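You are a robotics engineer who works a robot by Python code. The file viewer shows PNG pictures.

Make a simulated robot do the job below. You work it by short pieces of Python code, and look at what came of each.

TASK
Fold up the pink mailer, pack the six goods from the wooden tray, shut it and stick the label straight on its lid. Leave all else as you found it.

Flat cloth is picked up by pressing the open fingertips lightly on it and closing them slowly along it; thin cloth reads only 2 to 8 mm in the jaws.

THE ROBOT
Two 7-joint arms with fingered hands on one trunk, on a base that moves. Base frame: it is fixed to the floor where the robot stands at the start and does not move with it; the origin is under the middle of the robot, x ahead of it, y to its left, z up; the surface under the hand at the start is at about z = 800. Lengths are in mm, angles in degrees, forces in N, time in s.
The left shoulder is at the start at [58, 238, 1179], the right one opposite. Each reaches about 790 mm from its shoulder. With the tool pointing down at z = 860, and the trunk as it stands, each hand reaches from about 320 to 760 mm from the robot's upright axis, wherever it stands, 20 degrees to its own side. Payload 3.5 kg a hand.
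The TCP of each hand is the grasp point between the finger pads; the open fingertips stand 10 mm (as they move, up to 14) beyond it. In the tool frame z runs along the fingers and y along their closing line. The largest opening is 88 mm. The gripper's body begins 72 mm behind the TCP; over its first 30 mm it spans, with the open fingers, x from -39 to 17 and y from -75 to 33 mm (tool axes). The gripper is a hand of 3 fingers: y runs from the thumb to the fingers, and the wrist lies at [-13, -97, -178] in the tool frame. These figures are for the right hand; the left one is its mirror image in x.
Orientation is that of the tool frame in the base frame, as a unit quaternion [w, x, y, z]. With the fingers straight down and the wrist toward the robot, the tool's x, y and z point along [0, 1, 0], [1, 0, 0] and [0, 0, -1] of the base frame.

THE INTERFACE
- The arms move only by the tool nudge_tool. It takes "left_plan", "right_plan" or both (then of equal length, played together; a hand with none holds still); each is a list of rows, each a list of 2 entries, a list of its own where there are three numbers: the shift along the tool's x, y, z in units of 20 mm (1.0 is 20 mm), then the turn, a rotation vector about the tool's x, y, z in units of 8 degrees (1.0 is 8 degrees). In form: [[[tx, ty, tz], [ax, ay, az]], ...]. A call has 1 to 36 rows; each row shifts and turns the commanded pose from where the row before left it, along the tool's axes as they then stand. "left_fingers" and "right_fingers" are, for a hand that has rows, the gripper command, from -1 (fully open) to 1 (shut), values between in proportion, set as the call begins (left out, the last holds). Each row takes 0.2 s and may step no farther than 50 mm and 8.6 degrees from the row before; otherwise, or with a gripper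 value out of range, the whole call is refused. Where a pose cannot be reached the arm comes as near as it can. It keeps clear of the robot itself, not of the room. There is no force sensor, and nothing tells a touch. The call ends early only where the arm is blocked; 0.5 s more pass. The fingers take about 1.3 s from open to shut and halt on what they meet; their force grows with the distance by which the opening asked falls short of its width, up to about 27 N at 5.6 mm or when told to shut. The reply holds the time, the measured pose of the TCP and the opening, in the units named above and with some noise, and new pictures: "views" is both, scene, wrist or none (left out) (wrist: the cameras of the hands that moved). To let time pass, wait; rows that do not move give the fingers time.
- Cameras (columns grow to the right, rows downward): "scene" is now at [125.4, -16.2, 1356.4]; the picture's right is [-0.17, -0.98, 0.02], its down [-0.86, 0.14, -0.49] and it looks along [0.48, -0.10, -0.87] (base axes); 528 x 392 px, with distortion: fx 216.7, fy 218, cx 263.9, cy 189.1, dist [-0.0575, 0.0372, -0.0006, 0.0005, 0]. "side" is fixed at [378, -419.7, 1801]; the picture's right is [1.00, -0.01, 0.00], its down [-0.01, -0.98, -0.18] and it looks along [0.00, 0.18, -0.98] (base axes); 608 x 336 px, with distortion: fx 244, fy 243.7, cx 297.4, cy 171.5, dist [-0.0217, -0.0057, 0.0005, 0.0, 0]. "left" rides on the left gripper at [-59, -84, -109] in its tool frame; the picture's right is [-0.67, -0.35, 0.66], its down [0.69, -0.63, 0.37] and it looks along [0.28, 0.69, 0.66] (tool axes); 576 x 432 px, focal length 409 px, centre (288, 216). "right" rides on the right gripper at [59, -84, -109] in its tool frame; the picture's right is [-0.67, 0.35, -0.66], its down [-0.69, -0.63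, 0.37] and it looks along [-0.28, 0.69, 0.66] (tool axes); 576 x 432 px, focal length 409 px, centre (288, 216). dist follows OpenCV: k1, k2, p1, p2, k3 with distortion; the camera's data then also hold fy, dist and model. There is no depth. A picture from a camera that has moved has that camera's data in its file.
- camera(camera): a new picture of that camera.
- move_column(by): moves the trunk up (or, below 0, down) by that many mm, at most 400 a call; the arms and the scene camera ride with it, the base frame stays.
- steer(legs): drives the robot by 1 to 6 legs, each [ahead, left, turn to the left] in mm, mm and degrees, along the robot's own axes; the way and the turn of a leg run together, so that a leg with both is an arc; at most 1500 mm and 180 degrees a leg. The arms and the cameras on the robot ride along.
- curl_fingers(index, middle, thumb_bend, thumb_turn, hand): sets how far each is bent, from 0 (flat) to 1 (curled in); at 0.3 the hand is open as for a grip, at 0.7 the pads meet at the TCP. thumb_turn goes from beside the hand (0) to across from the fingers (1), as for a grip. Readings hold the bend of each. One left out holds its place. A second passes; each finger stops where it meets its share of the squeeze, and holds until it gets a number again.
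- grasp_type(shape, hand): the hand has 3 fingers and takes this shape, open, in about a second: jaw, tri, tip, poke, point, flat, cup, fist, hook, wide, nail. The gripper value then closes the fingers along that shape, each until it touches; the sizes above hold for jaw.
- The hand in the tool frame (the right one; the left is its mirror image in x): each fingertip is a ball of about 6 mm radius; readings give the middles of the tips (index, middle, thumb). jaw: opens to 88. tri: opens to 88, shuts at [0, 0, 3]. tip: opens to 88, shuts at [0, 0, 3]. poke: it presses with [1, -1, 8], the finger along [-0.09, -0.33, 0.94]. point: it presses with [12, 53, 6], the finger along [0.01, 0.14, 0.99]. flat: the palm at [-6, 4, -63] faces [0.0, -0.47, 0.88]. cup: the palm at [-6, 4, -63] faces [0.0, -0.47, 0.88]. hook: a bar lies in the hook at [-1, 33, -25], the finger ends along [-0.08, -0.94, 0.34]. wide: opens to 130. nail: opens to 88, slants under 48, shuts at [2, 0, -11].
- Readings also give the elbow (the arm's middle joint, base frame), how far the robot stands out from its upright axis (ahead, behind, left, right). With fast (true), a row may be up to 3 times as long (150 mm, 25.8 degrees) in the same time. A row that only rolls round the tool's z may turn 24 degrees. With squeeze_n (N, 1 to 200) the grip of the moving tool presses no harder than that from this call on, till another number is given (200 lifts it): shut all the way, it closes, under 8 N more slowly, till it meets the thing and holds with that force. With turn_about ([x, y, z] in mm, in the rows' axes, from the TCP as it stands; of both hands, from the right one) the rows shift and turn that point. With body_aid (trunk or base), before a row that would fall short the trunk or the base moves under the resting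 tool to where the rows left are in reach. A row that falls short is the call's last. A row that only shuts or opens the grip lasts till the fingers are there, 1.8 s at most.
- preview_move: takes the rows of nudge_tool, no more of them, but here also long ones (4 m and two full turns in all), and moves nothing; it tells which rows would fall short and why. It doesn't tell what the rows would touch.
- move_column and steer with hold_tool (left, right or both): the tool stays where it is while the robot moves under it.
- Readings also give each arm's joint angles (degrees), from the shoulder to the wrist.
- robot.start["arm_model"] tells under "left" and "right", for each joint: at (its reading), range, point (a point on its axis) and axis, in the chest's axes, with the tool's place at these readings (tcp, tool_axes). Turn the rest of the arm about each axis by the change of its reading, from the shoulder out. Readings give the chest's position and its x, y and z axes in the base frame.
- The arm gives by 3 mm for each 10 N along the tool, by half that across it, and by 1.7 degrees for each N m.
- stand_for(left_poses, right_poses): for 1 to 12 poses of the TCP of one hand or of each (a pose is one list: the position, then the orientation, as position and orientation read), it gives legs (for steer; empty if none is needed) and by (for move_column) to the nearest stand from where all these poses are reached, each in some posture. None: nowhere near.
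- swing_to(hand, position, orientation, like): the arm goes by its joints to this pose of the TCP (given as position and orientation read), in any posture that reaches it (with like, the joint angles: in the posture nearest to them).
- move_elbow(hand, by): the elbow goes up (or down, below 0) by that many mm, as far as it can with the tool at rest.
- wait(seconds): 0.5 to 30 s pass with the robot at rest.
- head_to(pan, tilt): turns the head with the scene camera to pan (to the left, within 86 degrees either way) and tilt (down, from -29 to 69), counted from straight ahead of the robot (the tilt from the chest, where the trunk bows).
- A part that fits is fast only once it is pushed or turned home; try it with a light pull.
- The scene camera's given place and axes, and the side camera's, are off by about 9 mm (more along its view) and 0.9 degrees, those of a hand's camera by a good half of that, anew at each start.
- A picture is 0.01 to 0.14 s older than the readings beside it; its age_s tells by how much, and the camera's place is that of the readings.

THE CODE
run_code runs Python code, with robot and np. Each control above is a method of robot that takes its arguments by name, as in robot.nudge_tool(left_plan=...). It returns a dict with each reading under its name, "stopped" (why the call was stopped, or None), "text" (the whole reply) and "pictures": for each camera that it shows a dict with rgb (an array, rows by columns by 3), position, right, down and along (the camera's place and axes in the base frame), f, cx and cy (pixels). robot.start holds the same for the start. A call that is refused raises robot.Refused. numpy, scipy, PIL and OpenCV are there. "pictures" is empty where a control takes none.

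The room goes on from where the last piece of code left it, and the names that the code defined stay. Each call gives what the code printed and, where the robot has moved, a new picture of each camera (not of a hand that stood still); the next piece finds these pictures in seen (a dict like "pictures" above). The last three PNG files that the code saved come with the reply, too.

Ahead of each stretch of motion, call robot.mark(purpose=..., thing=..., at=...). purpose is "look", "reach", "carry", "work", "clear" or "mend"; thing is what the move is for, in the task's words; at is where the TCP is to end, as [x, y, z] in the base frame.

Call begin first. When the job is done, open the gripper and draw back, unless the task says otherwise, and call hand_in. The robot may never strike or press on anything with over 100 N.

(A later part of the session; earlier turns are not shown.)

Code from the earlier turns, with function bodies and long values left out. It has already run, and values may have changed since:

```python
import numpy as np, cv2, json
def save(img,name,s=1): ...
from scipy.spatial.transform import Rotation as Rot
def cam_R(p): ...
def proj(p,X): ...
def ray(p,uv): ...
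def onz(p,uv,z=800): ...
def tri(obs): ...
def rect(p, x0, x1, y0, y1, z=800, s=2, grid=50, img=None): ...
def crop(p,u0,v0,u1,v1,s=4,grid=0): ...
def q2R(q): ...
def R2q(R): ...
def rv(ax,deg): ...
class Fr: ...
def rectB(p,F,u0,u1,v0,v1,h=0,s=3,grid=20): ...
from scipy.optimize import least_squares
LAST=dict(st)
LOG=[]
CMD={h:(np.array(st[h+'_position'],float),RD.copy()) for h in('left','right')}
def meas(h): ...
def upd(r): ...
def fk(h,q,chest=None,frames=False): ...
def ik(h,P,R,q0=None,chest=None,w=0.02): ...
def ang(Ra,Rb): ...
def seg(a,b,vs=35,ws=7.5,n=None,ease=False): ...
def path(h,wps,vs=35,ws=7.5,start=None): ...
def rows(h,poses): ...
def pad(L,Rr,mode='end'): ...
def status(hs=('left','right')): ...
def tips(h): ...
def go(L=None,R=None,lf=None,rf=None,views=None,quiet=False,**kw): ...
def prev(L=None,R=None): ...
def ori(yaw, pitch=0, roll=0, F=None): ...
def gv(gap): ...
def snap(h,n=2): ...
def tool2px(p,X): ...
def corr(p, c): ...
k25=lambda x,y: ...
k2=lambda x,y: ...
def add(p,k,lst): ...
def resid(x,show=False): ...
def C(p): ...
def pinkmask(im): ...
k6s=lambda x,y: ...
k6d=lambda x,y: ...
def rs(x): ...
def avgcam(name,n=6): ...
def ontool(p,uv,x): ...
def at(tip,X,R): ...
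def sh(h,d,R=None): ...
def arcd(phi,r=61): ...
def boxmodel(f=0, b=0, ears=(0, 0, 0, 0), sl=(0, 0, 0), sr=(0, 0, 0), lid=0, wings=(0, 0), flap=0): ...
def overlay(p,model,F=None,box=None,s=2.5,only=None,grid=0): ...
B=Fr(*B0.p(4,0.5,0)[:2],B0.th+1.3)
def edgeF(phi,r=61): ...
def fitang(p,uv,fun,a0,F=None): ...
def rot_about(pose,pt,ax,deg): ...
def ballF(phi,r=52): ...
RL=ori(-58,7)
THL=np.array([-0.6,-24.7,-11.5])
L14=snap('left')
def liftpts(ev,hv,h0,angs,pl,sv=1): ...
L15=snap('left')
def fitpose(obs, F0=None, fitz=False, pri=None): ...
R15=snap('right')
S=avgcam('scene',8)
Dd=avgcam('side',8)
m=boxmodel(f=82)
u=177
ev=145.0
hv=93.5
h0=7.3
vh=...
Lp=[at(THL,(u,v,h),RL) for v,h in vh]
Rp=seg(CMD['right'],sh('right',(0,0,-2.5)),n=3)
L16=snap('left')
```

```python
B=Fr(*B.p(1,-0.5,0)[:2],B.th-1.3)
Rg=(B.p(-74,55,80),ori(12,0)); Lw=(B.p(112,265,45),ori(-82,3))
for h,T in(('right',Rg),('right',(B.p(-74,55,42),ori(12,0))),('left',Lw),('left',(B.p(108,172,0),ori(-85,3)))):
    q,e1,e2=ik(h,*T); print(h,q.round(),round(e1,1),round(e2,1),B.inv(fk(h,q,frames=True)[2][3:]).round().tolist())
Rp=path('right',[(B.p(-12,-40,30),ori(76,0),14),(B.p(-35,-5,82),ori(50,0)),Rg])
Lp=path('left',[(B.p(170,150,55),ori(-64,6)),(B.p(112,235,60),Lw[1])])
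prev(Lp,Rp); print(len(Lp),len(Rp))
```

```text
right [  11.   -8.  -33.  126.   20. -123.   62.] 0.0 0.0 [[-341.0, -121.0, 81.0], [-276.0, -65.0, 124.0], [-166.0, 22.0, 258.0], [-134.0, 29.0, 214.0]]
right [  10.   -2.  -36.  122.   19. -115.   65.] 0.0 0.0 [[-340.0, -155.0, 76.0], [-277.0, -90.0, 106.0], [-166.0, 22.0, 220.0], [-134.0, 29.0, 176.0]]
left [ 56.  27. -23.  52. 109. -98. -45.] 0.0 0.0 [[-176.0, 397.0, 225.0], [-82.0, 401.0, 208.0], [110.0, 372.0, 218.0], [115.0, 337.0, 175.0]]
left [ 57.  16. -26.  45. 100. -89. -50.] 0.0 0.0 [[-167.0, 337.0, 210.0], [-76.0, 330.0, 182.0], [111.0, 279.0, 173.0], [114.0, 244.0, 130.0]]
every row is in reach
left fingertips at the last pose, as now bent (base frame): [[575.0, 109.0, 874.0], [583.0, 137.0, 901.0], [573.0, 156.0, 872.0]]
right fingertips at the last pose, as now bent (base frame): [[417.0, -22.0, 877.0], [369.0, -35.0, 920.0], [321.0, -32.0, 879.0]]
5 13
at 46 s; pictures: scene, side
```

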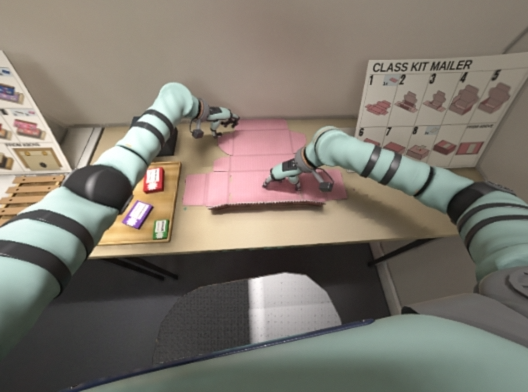

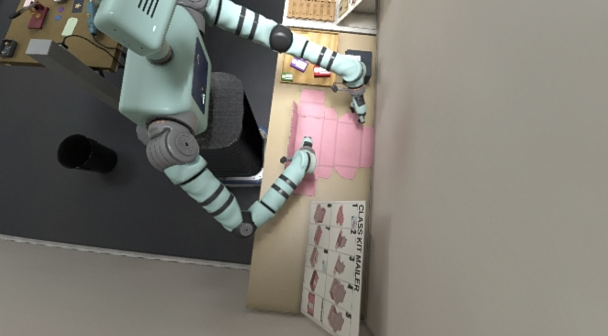

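```python
robot.mark(purpose='reach',thing='pink mailer: front wall (right hand), left end of the back wall (left hand)',at=list(Rg[0]))
Lp=seg(CMD['left'],(B.p(170,150,55),ori(-64,6)),n=3)+seg((B.p(170,150,55),ori(-64,6)),(B.p(108,262,45),Lw[1]),n=10,ease=True)
r=go(Lp,Rp,quiet=True)
upd(robot.grasp_type(shape='jaw',hand='right')); upd(robot.grasp_type(shape='flat',hand='left')); status()
L17=snap('left');R17=snap('right'); m=boxmodel(f=66)
save(overlay(L17,m,s=2),'a.png');save(overlay(R17,m,s=2),'b.png')
```

```text
left B [108.7 264.   47.7] err [0.7 2.  2.7] aerr [-0.   0.2  0.1] gap 80.9 bend [0.06, 0.02, 0.33, 0.11] q [54.3, 28.7, -23.8, 56.1, 110.0, -98.1, -42.7] elb [300.6, 330.3, 1020.7]
   tips(B) [[110.4, 189.1, 68.4], [130.3, 179.3, 64.8], [73.0, 216.3, 89.2]] tool [[-9.0, 75.4, -16.8], [9.3, 87.7, -12.6], [-42.2, 44.3, -39.1]]
right B [-75.1  56.5  79.8] err [-1.1  1.5 -0.2] aerr [-0.2 -0.1  0.1] gap 79.5 bend [0.3, 0.3, 0.36, 0.97] q [36.6, 20.4, -53.2, 127.5, 55.8, -136.3, 112.8] elb [224.0, -300.7, 932.0]
   tips(B) [[-27.4, 71.8, 77.8], [-23.7, 58.9, 76.6], [-124.6, 46.3, 78.5]] tool [[5.0, 49.9, 2.0], [-8.4, 50.8, 3.3], [0.4, -50.5, 1.2]]
at 51 s; pictures: scene, right, left, side, a.png, b.png
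```

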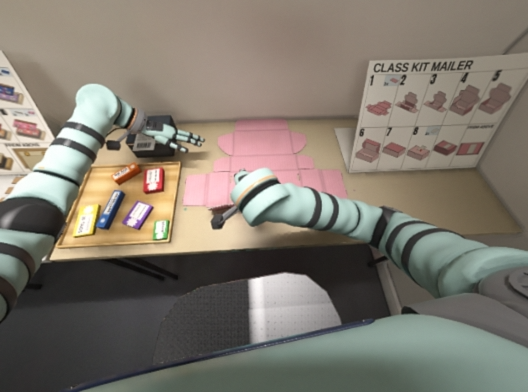

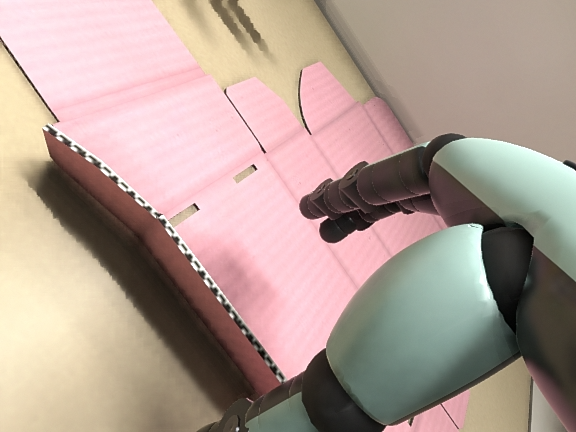

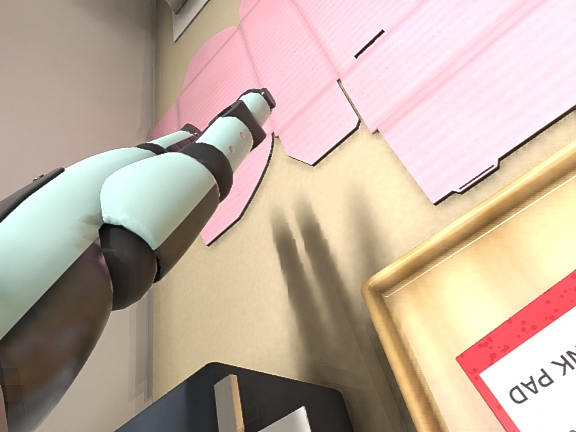

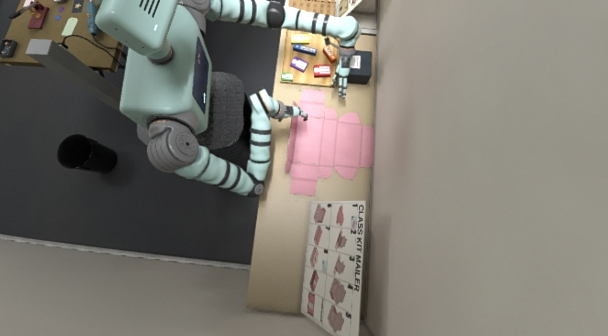

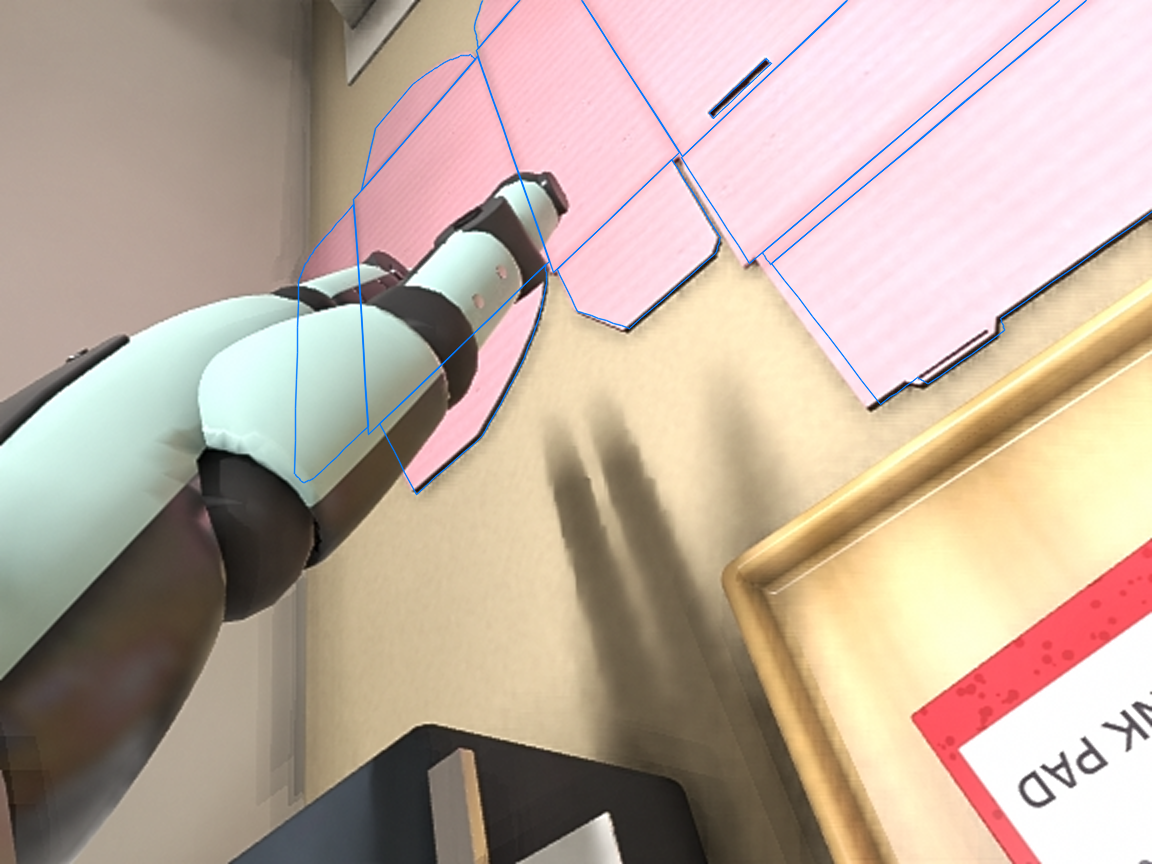

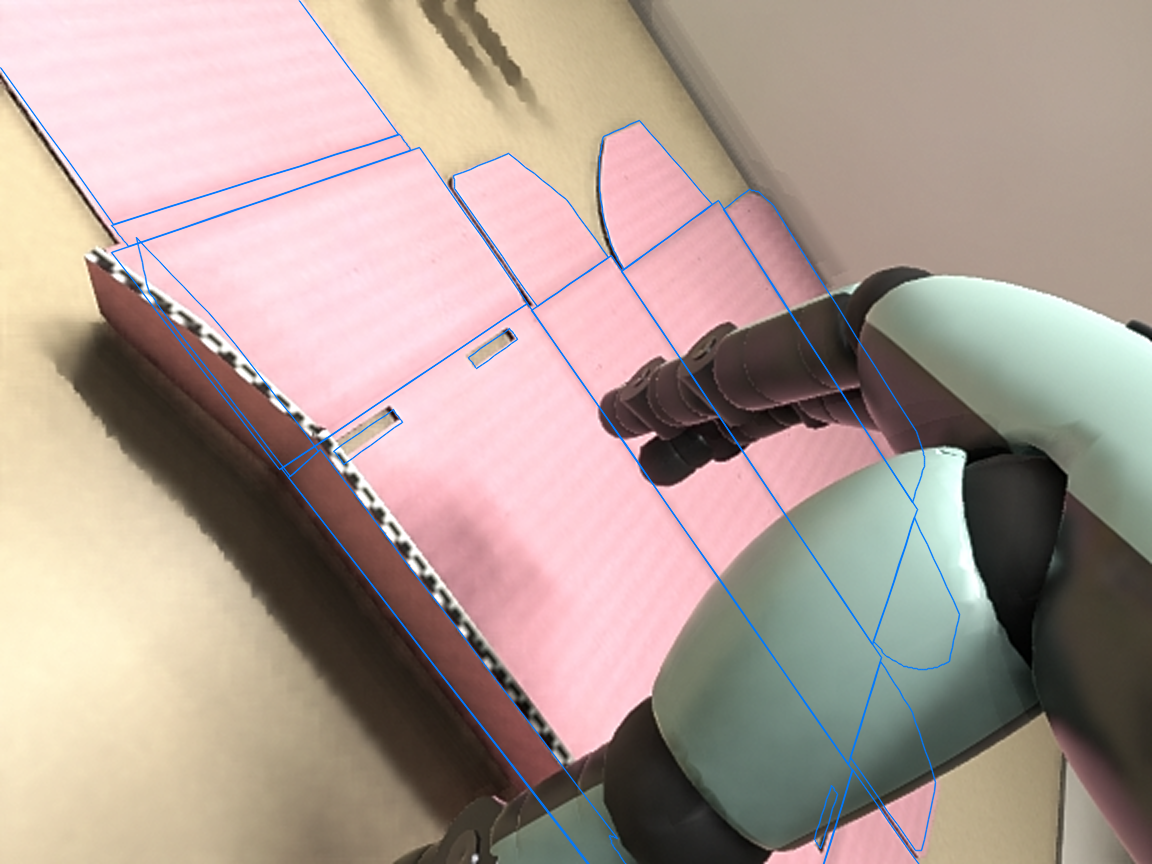

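```python
upd(robot.curl_fingers(index=0.0,middle=0.0,thumb_bend=0.85,thumb_turn=0.6,hand='left'))
G=(B.p(-74.5,54,40),ori(2,0))
robot.mark(purpose='reach',thing='pink mailer: pinch the front wall',at=list(G[0]))
MID=np.array(LAST['left_fingertips'][1]); print(LAST['left_fingertips'])
RL=ori(-85,3)
Rp=seg(CMD['right'],G,n=5,ease=True); Lp=seg(CMD['left'],at(MID,(126,168,22),RL),n=5,ease=True)
r=go(Lp,Rp,rf=gv(44),quiet=True)
r=go(None,[G],rf=1)
robot.mark(purpose='work',thing='pink mailer: tip the blank up by its front wall',at=list(G[0]+[0,0,34]))
G2=rot_about((G[0]+[0,0,34],G[1]),(-74.5,54,74),(1,0,0),7.5)
r=go(None,seg(G,G2,n=5,ease=True)); status(['left'])
L18=snap('left');R18=snap('right'); S=avgcam('scene',4)
save(overlay(L18,m,s=2),'a.png');save(crop(S,150,100,370,240,6),'b.png')
```

```text
[[-9.1, 80.9, -19.2], [9.4, 89.8, -15.7], [-48.7, 21.6, -28.9]]
t 58.6
right B [-74.5  55.5  39.8] err [-0.   1.5 -0.2] aerr [-0.1  0.1  0.1] gap 2.2 bend [0.71, 0.7, 0.69, 1.0] q [32.7, 18.2, -56.1, 121.7, 47.0, -134.7, 119.1] elb [204.7, -293.9, 919.3]
   tips(B) [[-70.1, 59.4, 38.2], [-69.4, 47.2, 36.7], [-78.9, 55.1, 38.7]] tool [[3.7, 4.6, 1.6], [-8.5, 4.8, 3.1], [-0.3, -4.4, 1.1]]
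t 60.7
right B [-77.3  56.9  75.4] err [-2.8  2.9  1.4] aerr [-0.3  0.1 -0. ] gap 2.0 bend [0.71, 0.71, 0.69, 1.0] q [32.0, 19.4, -51.3, 128.2, 50.1, -133.9, 119.5] elb [203.2, -301.4, 919.3]
   tips(B) [[-73.0, 62.4, 74.3], [-73.0, 48.5, 71.5], [-82.6, 58.2, 74.2]] tool [[5.1, 4.5, 1.8], [-9.0, 4.0, 2.8], [1.3, -5.3, 1.4]]
left B [108.2 256.3   3.6] err [-0.7  0.6  2. ] aerr [-0.1  0.2  0.2] gap 55.4 bend [0.0, 0.0, 0.92, 0.32] q [55.1, 24.1, -23.8, 45.5, 107.3, -95.6, -53.7] elb [306.0, 305.4, 1017.9]
   tips(B) [[105.3, 176.9, 26.9], [125.7, 168.7, 24.1], [68.2, 236.1, 25.4]] tool [[-10.1, 80.0, -19.0], [9.4, 89.8, -15.7], [-41.8, 17.7, -20.7]]
at 61 s; pictures: scene, right, left, side, a.png, b.png
```

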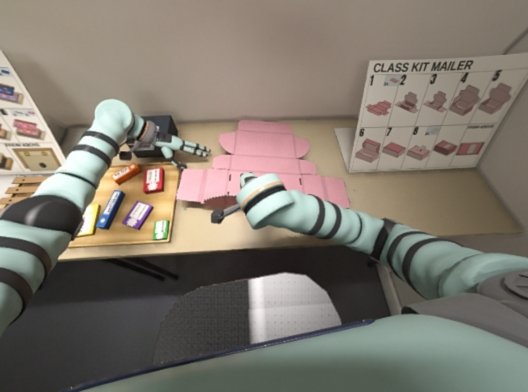

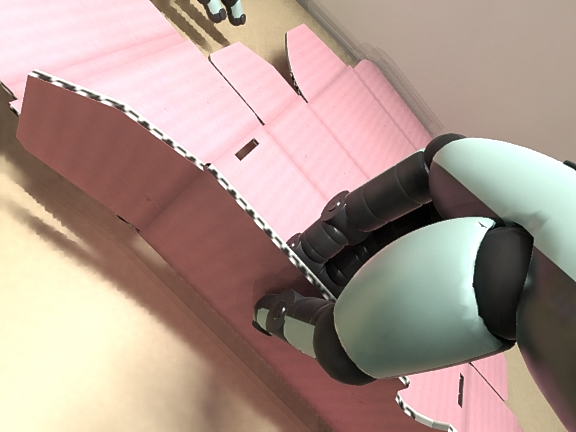

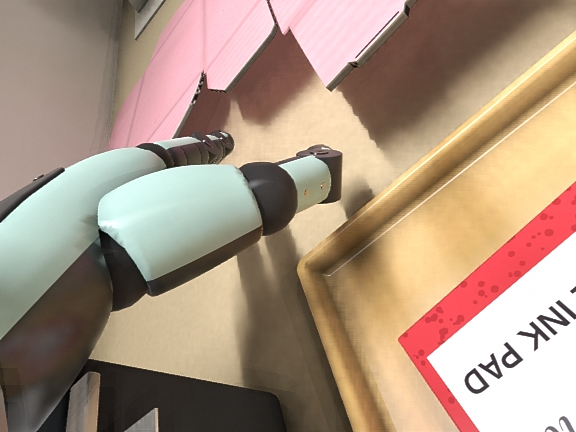

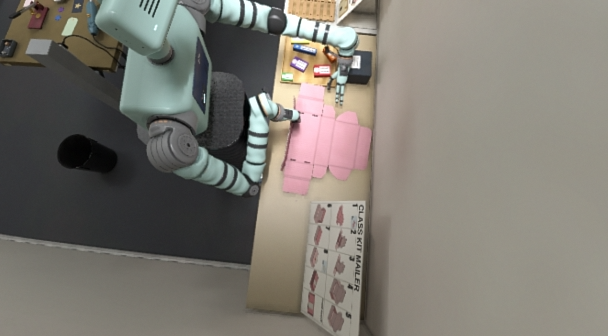

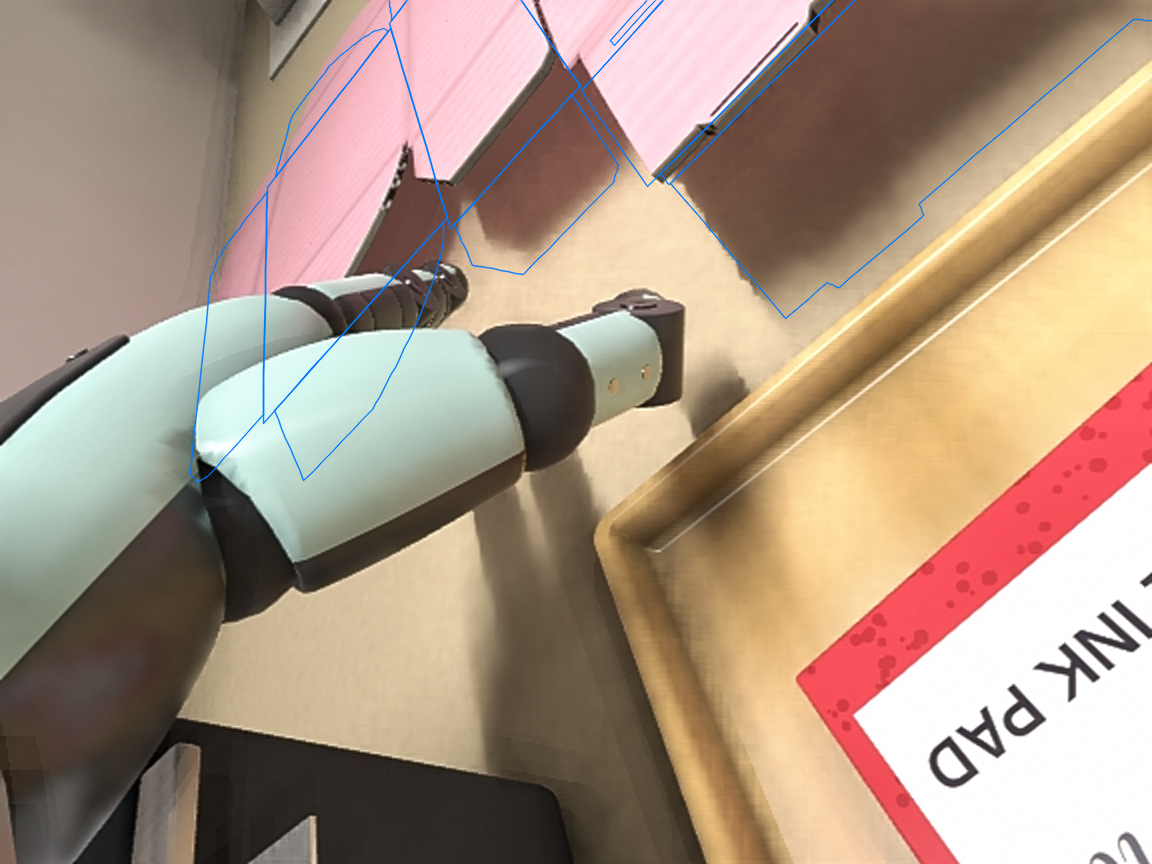

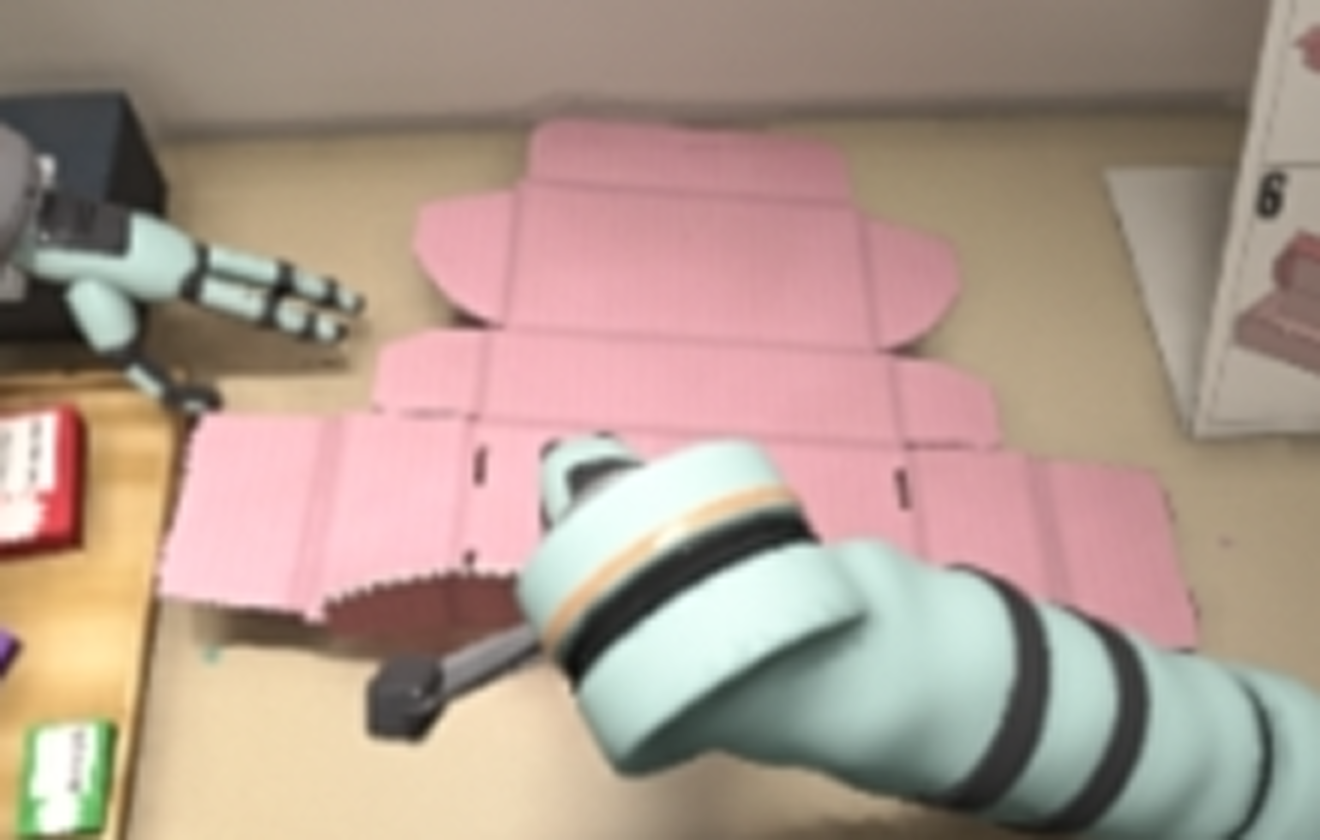

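```python
class Fr6:
    def __init__(s,F,x):
        s.R=F.R@Rot.from_euler('xyz',x[3:6],degrees=True).as_matrix(); s.o=F.p(x[:3])
    def p(s,*a):
        a=np.array(a[0] if len(a)==1 else a,float); return a@s.R.T+s.o
    def inv(s,X): return (np.array(X,float)-s.o)@s.R
def mk(d):
    g=lambda k:d.get(k,0)
    return boxmodel(f=g('f'),b=g('b'),ears=(g('eFL'),g('eFR'),g('eBL'),g('eBR')),sl=(g('l1'),g('l2'),g('l3')),sr=(g('r1'),g('r2'),g('r3')),lid=g('lid'),wings=(g('wL'),g('wR')),flap=g('flap'))
def fit(obs,ang0,free,dof=(0,1,5),F0=None,x0=None,pri=30):
    F0=B if F0 is None else F0; base=np.zeros(6) if x0 is None else np.array(x0,float); dof=list(dof)
    def unpack(z):
        x=base.copy(); x[dof]=z[:len(dof)]; d=dict(ang0); d.update(zip(free,z[len(dof):])); return x,d
    def f(z):
        x,d=unpack(z); F=Fr6(F0,x); m=mk(d); o=[]
        for p,uv,n,i in obs:
            X=m[n][i] if np.isscalar(i) else m[n][list(i)].mean(0)
            o+=list((proj(C(p),F.p(X))[0]-np.array(uv))/(0.7 if p.get('name') in('scene','side') else 2.5))
        return np.r_[o,[(d[k]-ang0.get(k,0))/pri for k in free]]
    s=least_squares(f,np.r_[base[dof],[ang0.get(k,0) for k in free]],loss='soft_l1'); x,d=unpack(s.x)
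    print('pose',x.round(1),{k:round(float(d[k]),1) for k in free},'res',np.linalg.norm(s.fun[:2*len(obs)].reshape(-1,2),axis=1).round(1))
    return x,d
kc=lambda x,y,u0=150,v0=100,s=6:(u0+x/s-.5,v0+y/s-.5)
obs=[(S,kc(381,347),'eBL',3),(S,kc(371,406),'eBL',2),(S,kc(472,415),'floor',0),(S,kc(903,446),'floor',1),(S,kc(421,205),'wL',6),(S,kc(414,247),'wL',5),(S,kc(518,180),'lid',1),(S,kc(857,202),'lid',2),(S,kc(204,414),'innerL',1),(S,kc(160,594),'innerL',10),(S,kc(1154,470),'innerR',1),(S,kc(880,351),'lid',3),(S,kc(952,240),'wR',6),
(R18,(234,155),'slot11',3),(R18,(252,138),'slot11',2),(R18,(259,146),'slot11',1),(R18,(241,162),'slot11',0),(R18,(238,41),'eBL',3),(R18,(286,33),'wL',5),(R18,(305,25),'wL',6),(R18,(208,165),'front',1),(R18,(34,69),'eFL',3),
(L18,k2(452,180),'eBL',3),(L18,k2(549,52),'eBL',2),(L18,k2(415,178),'eBL',4),(L18,k2(654,174),'innerL',1)]
x,d=fit(obs,dict(f=70),['f','b','lid','l1','r1','eFL'],dof=range(6),x0=[-10,0,20,7,3,-3])
F=Fr6(B,x); m=mk(d)
for n in('back','eBL','wL','innerL','innerR','flap','floor','wR'): print(n,B.inv(F.p(m[n])).round().astype(int).tolist())
save(overlay(S,m,F,(150,100,370,240),6),'a.png')
```

```text
pose [-19.2   2.6  25.6   4.4   5.2  -3.8] {'f': 78.1, 'b': 2.9, 'lid': -1.5, 'l1': 0.9, 'r1': -0.1, 'eFL': -9.1} res [0.4 1.  1.1 1.  0.5 1.2 0.3 1.1 0.8 1.8 0.4 0.8 0.7 0.2 0.7 0.8 0.7 0.6
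 0.4 0.5 0.2 0.5 0.7 3.7 0.6 0.7]
back [[45, 103, 30], [105, 99, 27], [90, -109, 11], [29, -105, 14]]
eBL [[48, 103, 30], [52, 151, 33], [55, 154, 33], [90, 152, 32], [103, 126, 29], [103, 99, 27]]
wL [[106, 91, 27], [109, 101, 27], [117, 112, 28], [129, 123, 28], [142, 132, 28], [155, 139, 27], [192, 137, 25], [205, 84, 20]]
innerL [[45, 174, 37], [47, 233, 42], [38, 233, 43], [37, 236, 43], [19, 238, 45], [18, 235, 45], [-22, 237, 48], [-23, 240, 49], [-40, 242, 50], [-42, 239, 50], [-51, 239, 51], [-58, 181, 46]]
innerR [[20, -176, 9], [13, -234, 4], [4, -234, 5], [2, -237, 5], [-16, -236, 7], [-16, -232, 7], [-56, -230, 11], [-57, -233, 11], [-75, -232, 12], [-76, -229, 12], [-85, -228, 13], [-84, -169, 18]]
flap [[212, 79, 19], [250, 76, 17], [259, 72, 16], [265, 60, 14], [254, -93, 3], [246, -103, 2], [237, -107, 3], [199, -104, 5]]
floor [[45, 106, 30], [29, -108, 14], [-83, -100, 24], [-67, 113, 40]]
wR [[92, -102, 12], [94, -112, 11], [100, -124, 10], [110, -137, 8], [122, -148, 6], [134, -156, 5], [170, -159, 2], [191, -109, 5]]
at 61 s; pictures: a.png
```

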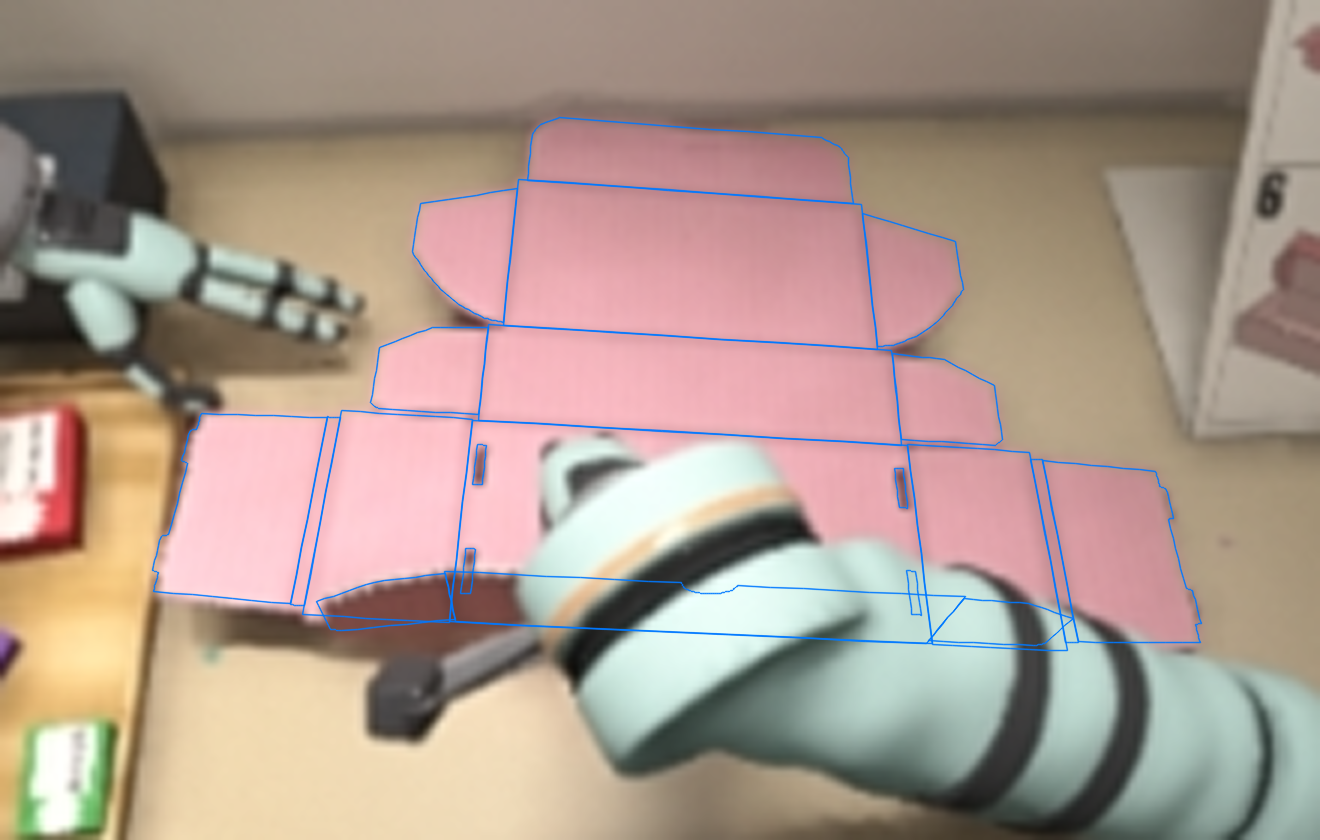

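```python
MID=np.array([9.4,89.8,-15.7]); IDX=np.array([-9.6,80.4,-19.1]); RL=ori(-94,3)
T=at(MID,(116,80,9.5),RL)
robot.mark(purpose='reach',thing='pink mailer: fingers under the back wall',at=list(T[0]))
Lp=path('left',[at(MID,(124,150,13),ori(-89,3))+(12,),at(MID,(120,120,9.5),RL)+(15,),T+(14,)])
G3=rot_about((G2[0]+[0,0,8],G2[1]),(-74.5,54,82),(1,0,0),2)
Rp=seg(G2,G3,n=2)
prev(Lp,Rp)
r=go(Lp,Rp)
L19=snap('left');R19=snap('right'); S=avgcam('scene',4)
save(crop(S,120,100,370,240,6),'b.png'); save(L19['rgb'],'a.png',2)
```

```text
every row is in reach
left fingertips at the last pose, as now bent (base frame): [[545.0, -10.0, 814.0], [562.0, -22.0, 812.0], [524.0, 57.0, 813.0]]
right fingertips at the last pose, as now bent (base frame): [[376.0, -23.0, 881.0], [374.0, -36.0, 878.0], [365.0, -26.0, 881.0]]
t 62.6
left B [111.8 169.8  -9.2] err [-1.   0.5  1.7] aerr [0.1 0.2 0.2] gap 59.9 bend [0.0, 0.0, 0.9, 0.32] q [64.0, 11.9, -25.6, 29.0, 104.0, -93.6, -63.0] elb [325.3, 228.1, 1039.0]
   tips(B) [[97.4, 88.8, 19.5], [115.4, 80.5, 11.0], [65.2, 156.2, 13.4]] tool [[-9.1, 83.1, -24.5], [9.4, 89.8, -15.7], [-45.7, 17.8, -21.6]]
right B [-77.4  56.5  83.1] err [-2.9  2.5  1.1] aerr [-0.3  0.1  0. ] gap 1.4 bend [0.71, 0.71, 0.69, 1.0] q [32.2, 20.4, -50.6, 130.0, 51.0, -133.2, 120.2] elb [203.3, -310.2, 920.0]
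   tips(B) [[-71.5, 60.5, 81.8], [-74.3, 46.9, 79.8], [-81.7, 57.2, 82.1]] tool [[3.5, 6.1, 1.9], [-10.1, 2.8, 1.7], [0.7, -4.2, 1.1]]
at 63 s; pictures: scene, right, left, side, b.png, a.png
```

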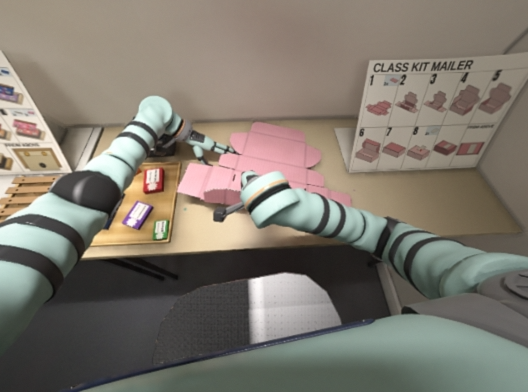

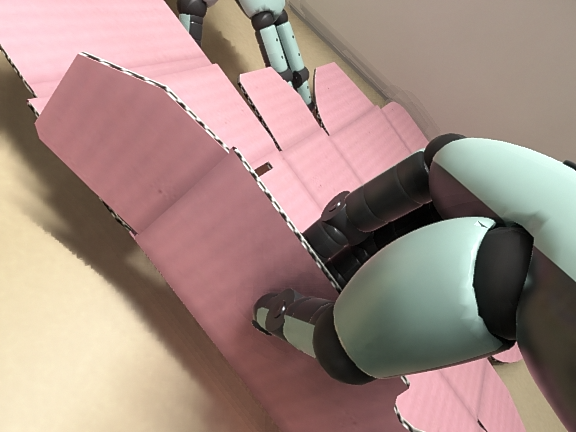

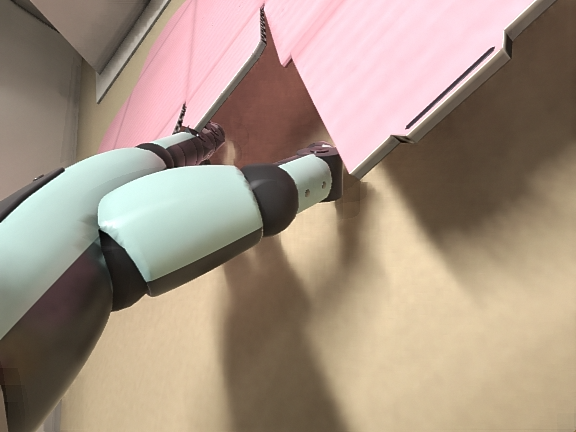

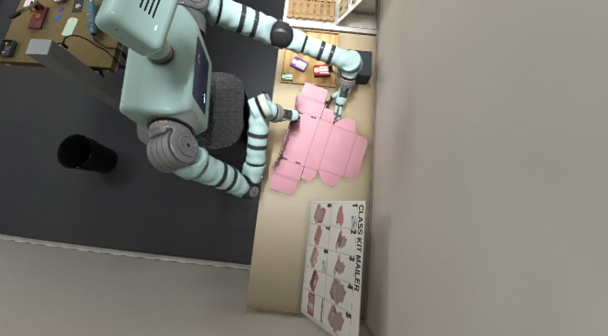

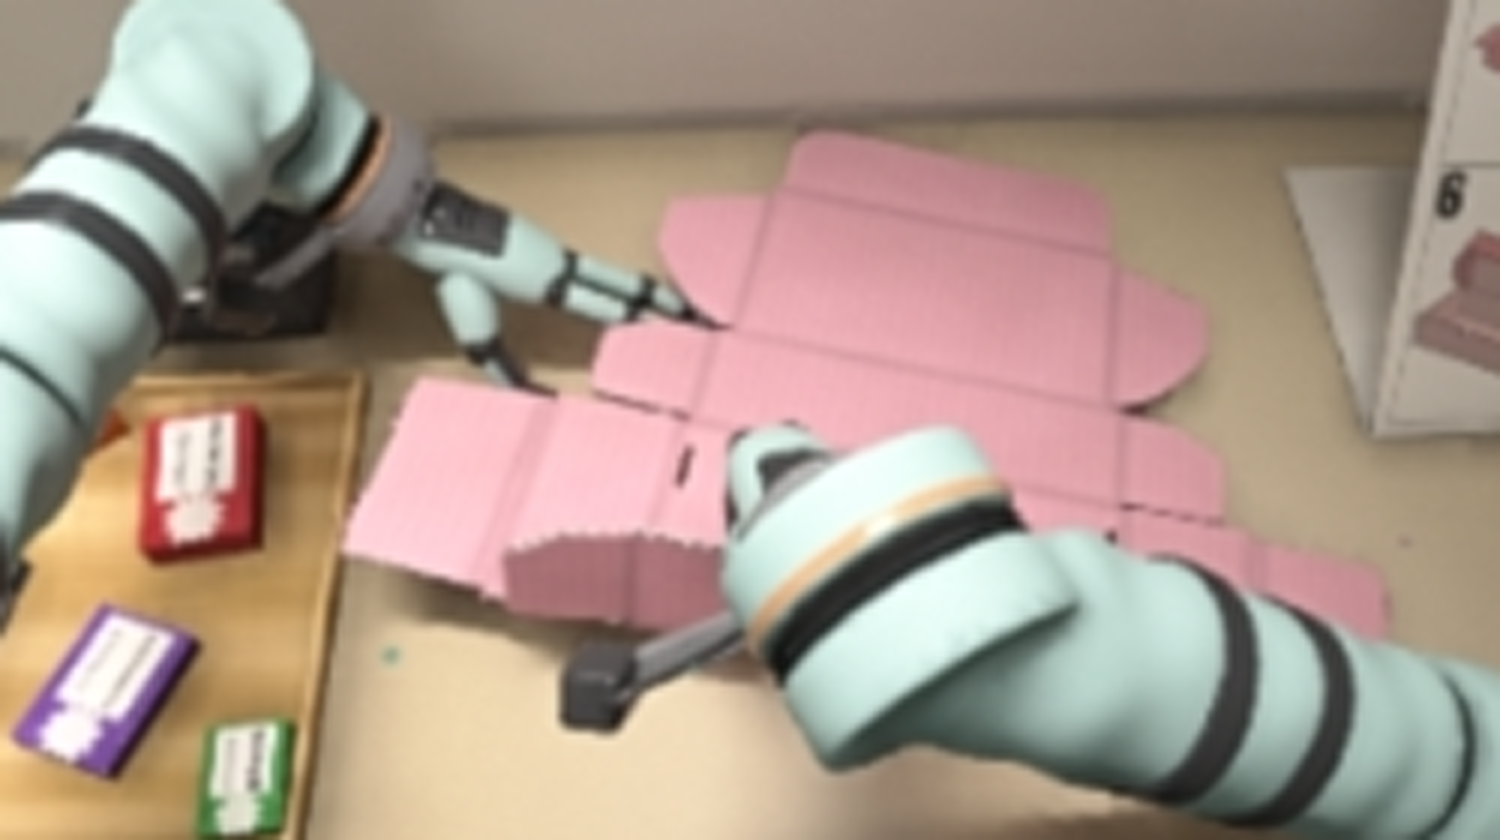

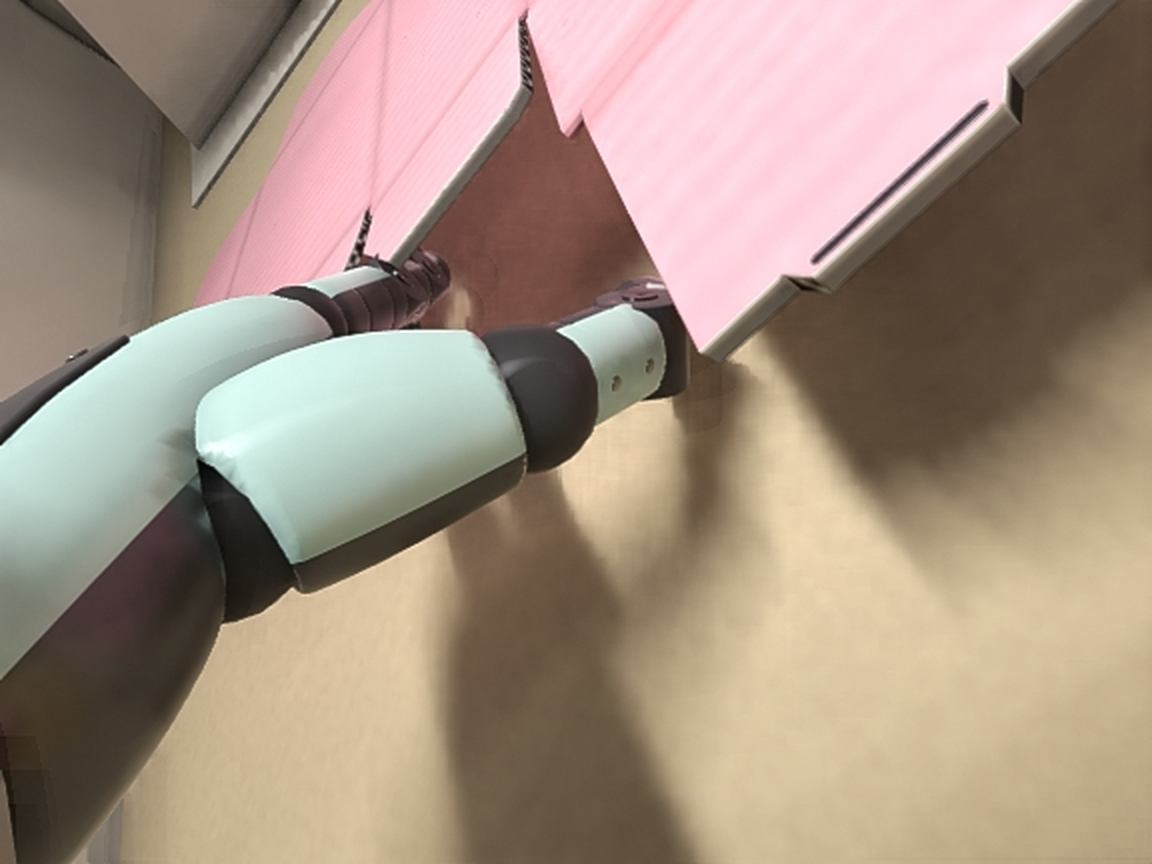

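```python
kd=lambda x,y:kc(x,y,120,100,6)
obs=[(S,kd(602,334),'eBL',3),(S,kd(592,385),'eBL',2),(S,kd(690,418),'floor',0),(S,kd(1123,508),'floor',1),(S,kd(672,199),'wL',6),(S,kd(659,240),'wL',5),(S,kd(776,186),'lid',1),(S,kd(1115,258),'lid',2),(S,kd(421,378),'innerL',1),(S,kd(344,549),'innerL',10),(S,kd(1380,570),'innerR',1),(S,kd(1110,404),'lid',3),(S,kd(1203,305),'wR',6),
(R19,(271,67),'eBL',3),(R19,(241,74),'eBL',2),(R19,(315,67),'wL',5),(R19,(334,62),'wL',6),(R19,(233,147),'front',1),(R19,(82,53),'eFL',3),(R19,(136,234),'front',0),
(L19,k2(388,258),'eBL',3),(L19,k2(521,86),'eBL',2),(L19,k2(703,349),'innerL',1),(L19,k2(565,133),'outerL',1)]
x,d=fit(obs,dict(f=78),['f','b','lid','l1','r1','eFL','eBL','wL'],dof=range(6),x0=[-25,0,30,7,3,-12])
F=Fr6(B,x); m=mk(d)
for n in('back','eBL','wL','innerL','innerR','flap','floor','wR','front'): print(n,B.inv(F.p(m[n])).round().astype(int).tolist())
print('L tips in blank',F.inv(B.p(tips('left'))).round(1)); print('R tips in blank',F.inv(B.p(tips('right'))).round(1))
save(overlay(S,m,F,(120,100,370,240),6),'a.png'); save(crop(R19,150,0,400,180,6),'b.png')
```

```text
pose [-40.7  -2.8  32.2   5.1   5.8 -12.6] {'f': 94.7, 'b': 3.0, 'lid': -2.9, 'l1': 1.5, 'r1': -0.2, 'eFL': -8.7, 'eBL': 5.5, 'wL': 1.3} res [1.6 1.6 1.5 0.2 0.5 1.3 0.8 0.6 1.3 1.9 0.3 0.1 1.4 0.3 0.8 0.6 0.2 0.3
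 0.3 1.  0.5 4.9 0.4 1.4]
back [[38, 86, 37], [97, 73, 34], [49, -130, 16], [-9, -117, 19]]
eBL [[41, 85, 37], [52, 132, 46], [57, 135, 46], [90, 127, 45], [99, 100, 39], [95, 73, 34]]
wL [[97, 65, 33], [101, 74, 34], [111, 84, 35], [124, 94, 35], [139, 100, 35], [153, 105, 34], [188, 97, 31], [193, 43, 23]]
innerL [[50, 156, 46], [61, 214, 53], [52, 216, 54], [51, 219, 54], [34, 223, 56], [32, 220, 56], [-7, 229, 60], [-7, 232, 60], [-24, 236, 62], [-26, 233, 62], [-35, 235, 63], [-51, 179, 56]]
innerR [[-30, -185, 12], [-46, -242, 7], [-55, -240, 8], [-57, -242, 8], [-74, -238, 10], [-74, -235, 10], [-113, -226, 14], [-115, -229, 14], [-132, -225, 16], [-133, -222, 16], [-142, -220, 17], [-131, -162, 23]]
flap [[199, 37, 22], [237, 29, 18], [245, 23, 17], [249, 11, 15], [214, -139, 2], [205, -148, 1], [195, -150, 2], [158, -142, 6]]
floor [[39, 89, 37], [-10, -119, 18], [-120, -95, 30], [-71, 113, 49]]
wR [[53, -123, 16], [53, -133, 15], [57, -147, 13], [65, -161, 11], [75, -173, 9], [86, -183, 7], [121, -191, 3], [149, -145, 6]]
front [[-72, 111, 48], [-62, 103, 108], [-83, 13, 99], [-84, 12, 94], [-86, 8, 90], [-87, 3, 88], [-88, -3, 89], [-89, -7, 92], [-88, -9, 97], [-109, -100, 89], [-119, -92, 30]]
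L tips in blank [[115.5 119.  -11.7]
 [135.6 114.3 -17.8]
 [ 70.2 176.5 -27.5]]
R tips in blank [[-48.6  58.8  39.9]
 [-48.2  44.8  39.2]
 [-57.8  53.4  39.8]]
at 63 s; pictures: a.png, b.png
```

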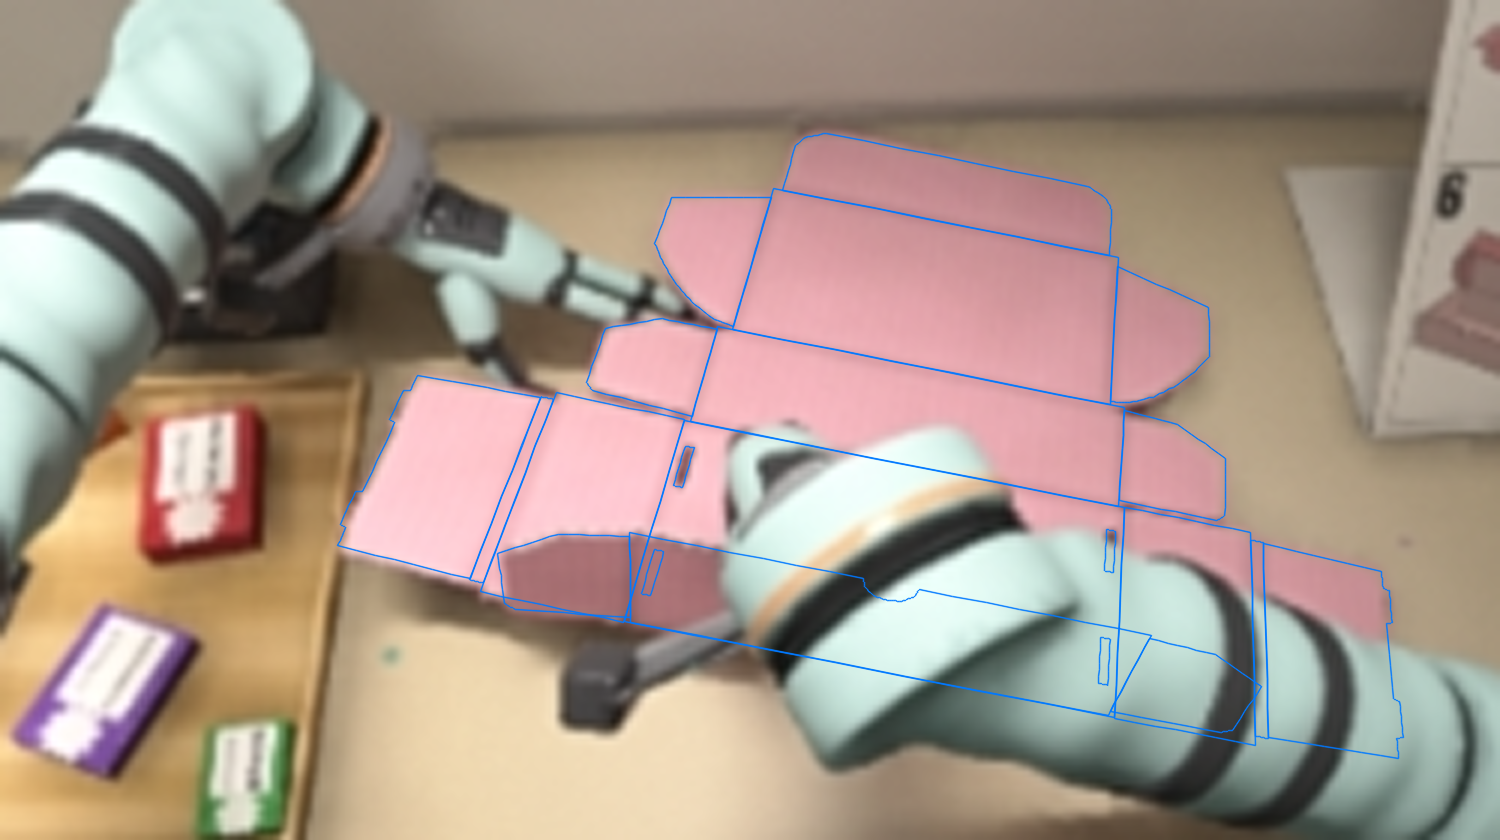

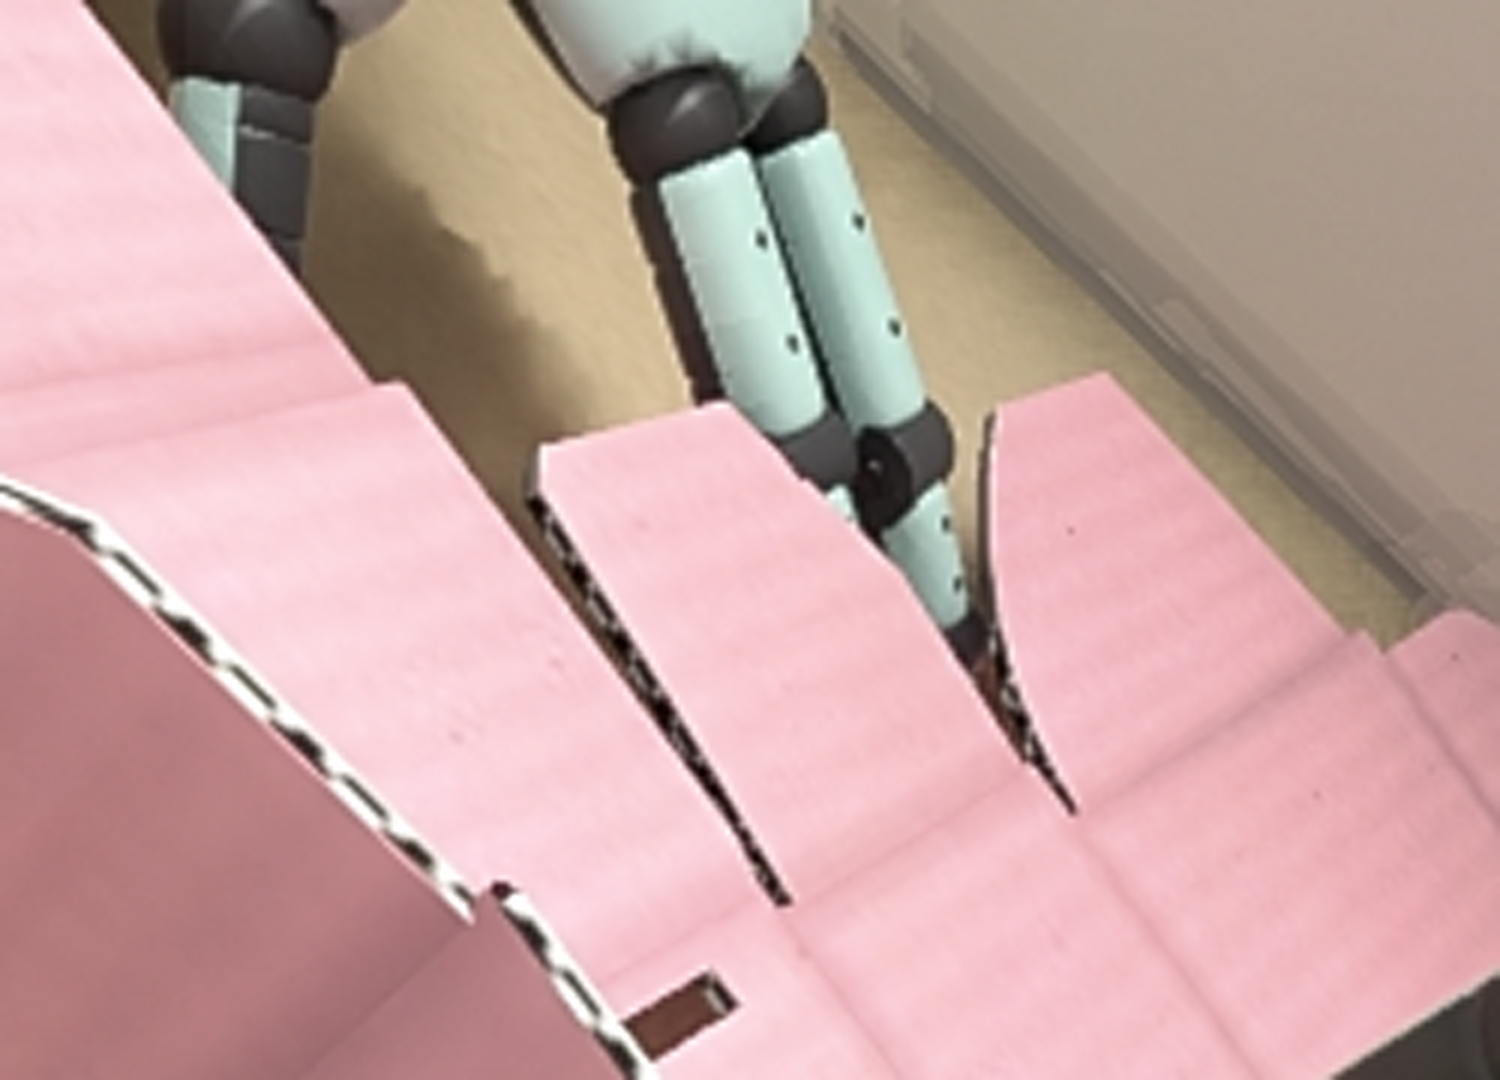

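```python
G4=(B.p(-72,54,41),ori(-4,0))
robot.mark(purpose='work',thing='pink mailer: set the floor down again, back wall on the left fingers',at=list(G4[0]))
r=go(None,seg(CMD['right'],G4,n=5,ease=True))
L20=snap('left');R20=snap('right'); S=avgcam('scene',4)
save(crop(S,120,100,370,240,6),'b.png'); save(L20['rgb'],'a.png',2); save(R20['rgb'],'c.png',2)
```

```text
t 64.2
right B [-73.3  55.6  40.8] err [-1.3  1.6 -0.2] aerr [-0.3 -0.   0. ] gap 1.7 bend [0.71, 0.71, 0.69, 1.0] q [31.0, 14.3, -54.4, 119.8, 47.2, -141.6, 124.8] elb [194.5, -273.9, 910.4]
   tips(B) [[-67.0, 58.6, 38.9], [-71.2, 44.6, 38.1], [-77.4, 55.7, 39.8]] tool [[3.5, 6.1, 1.9], [-10.8, 2.9, 2.8], [-0.1, -4.1, 1.0]]
at 64 s; pictures: scene, right, left, side, b.png, a.png, c.png
```

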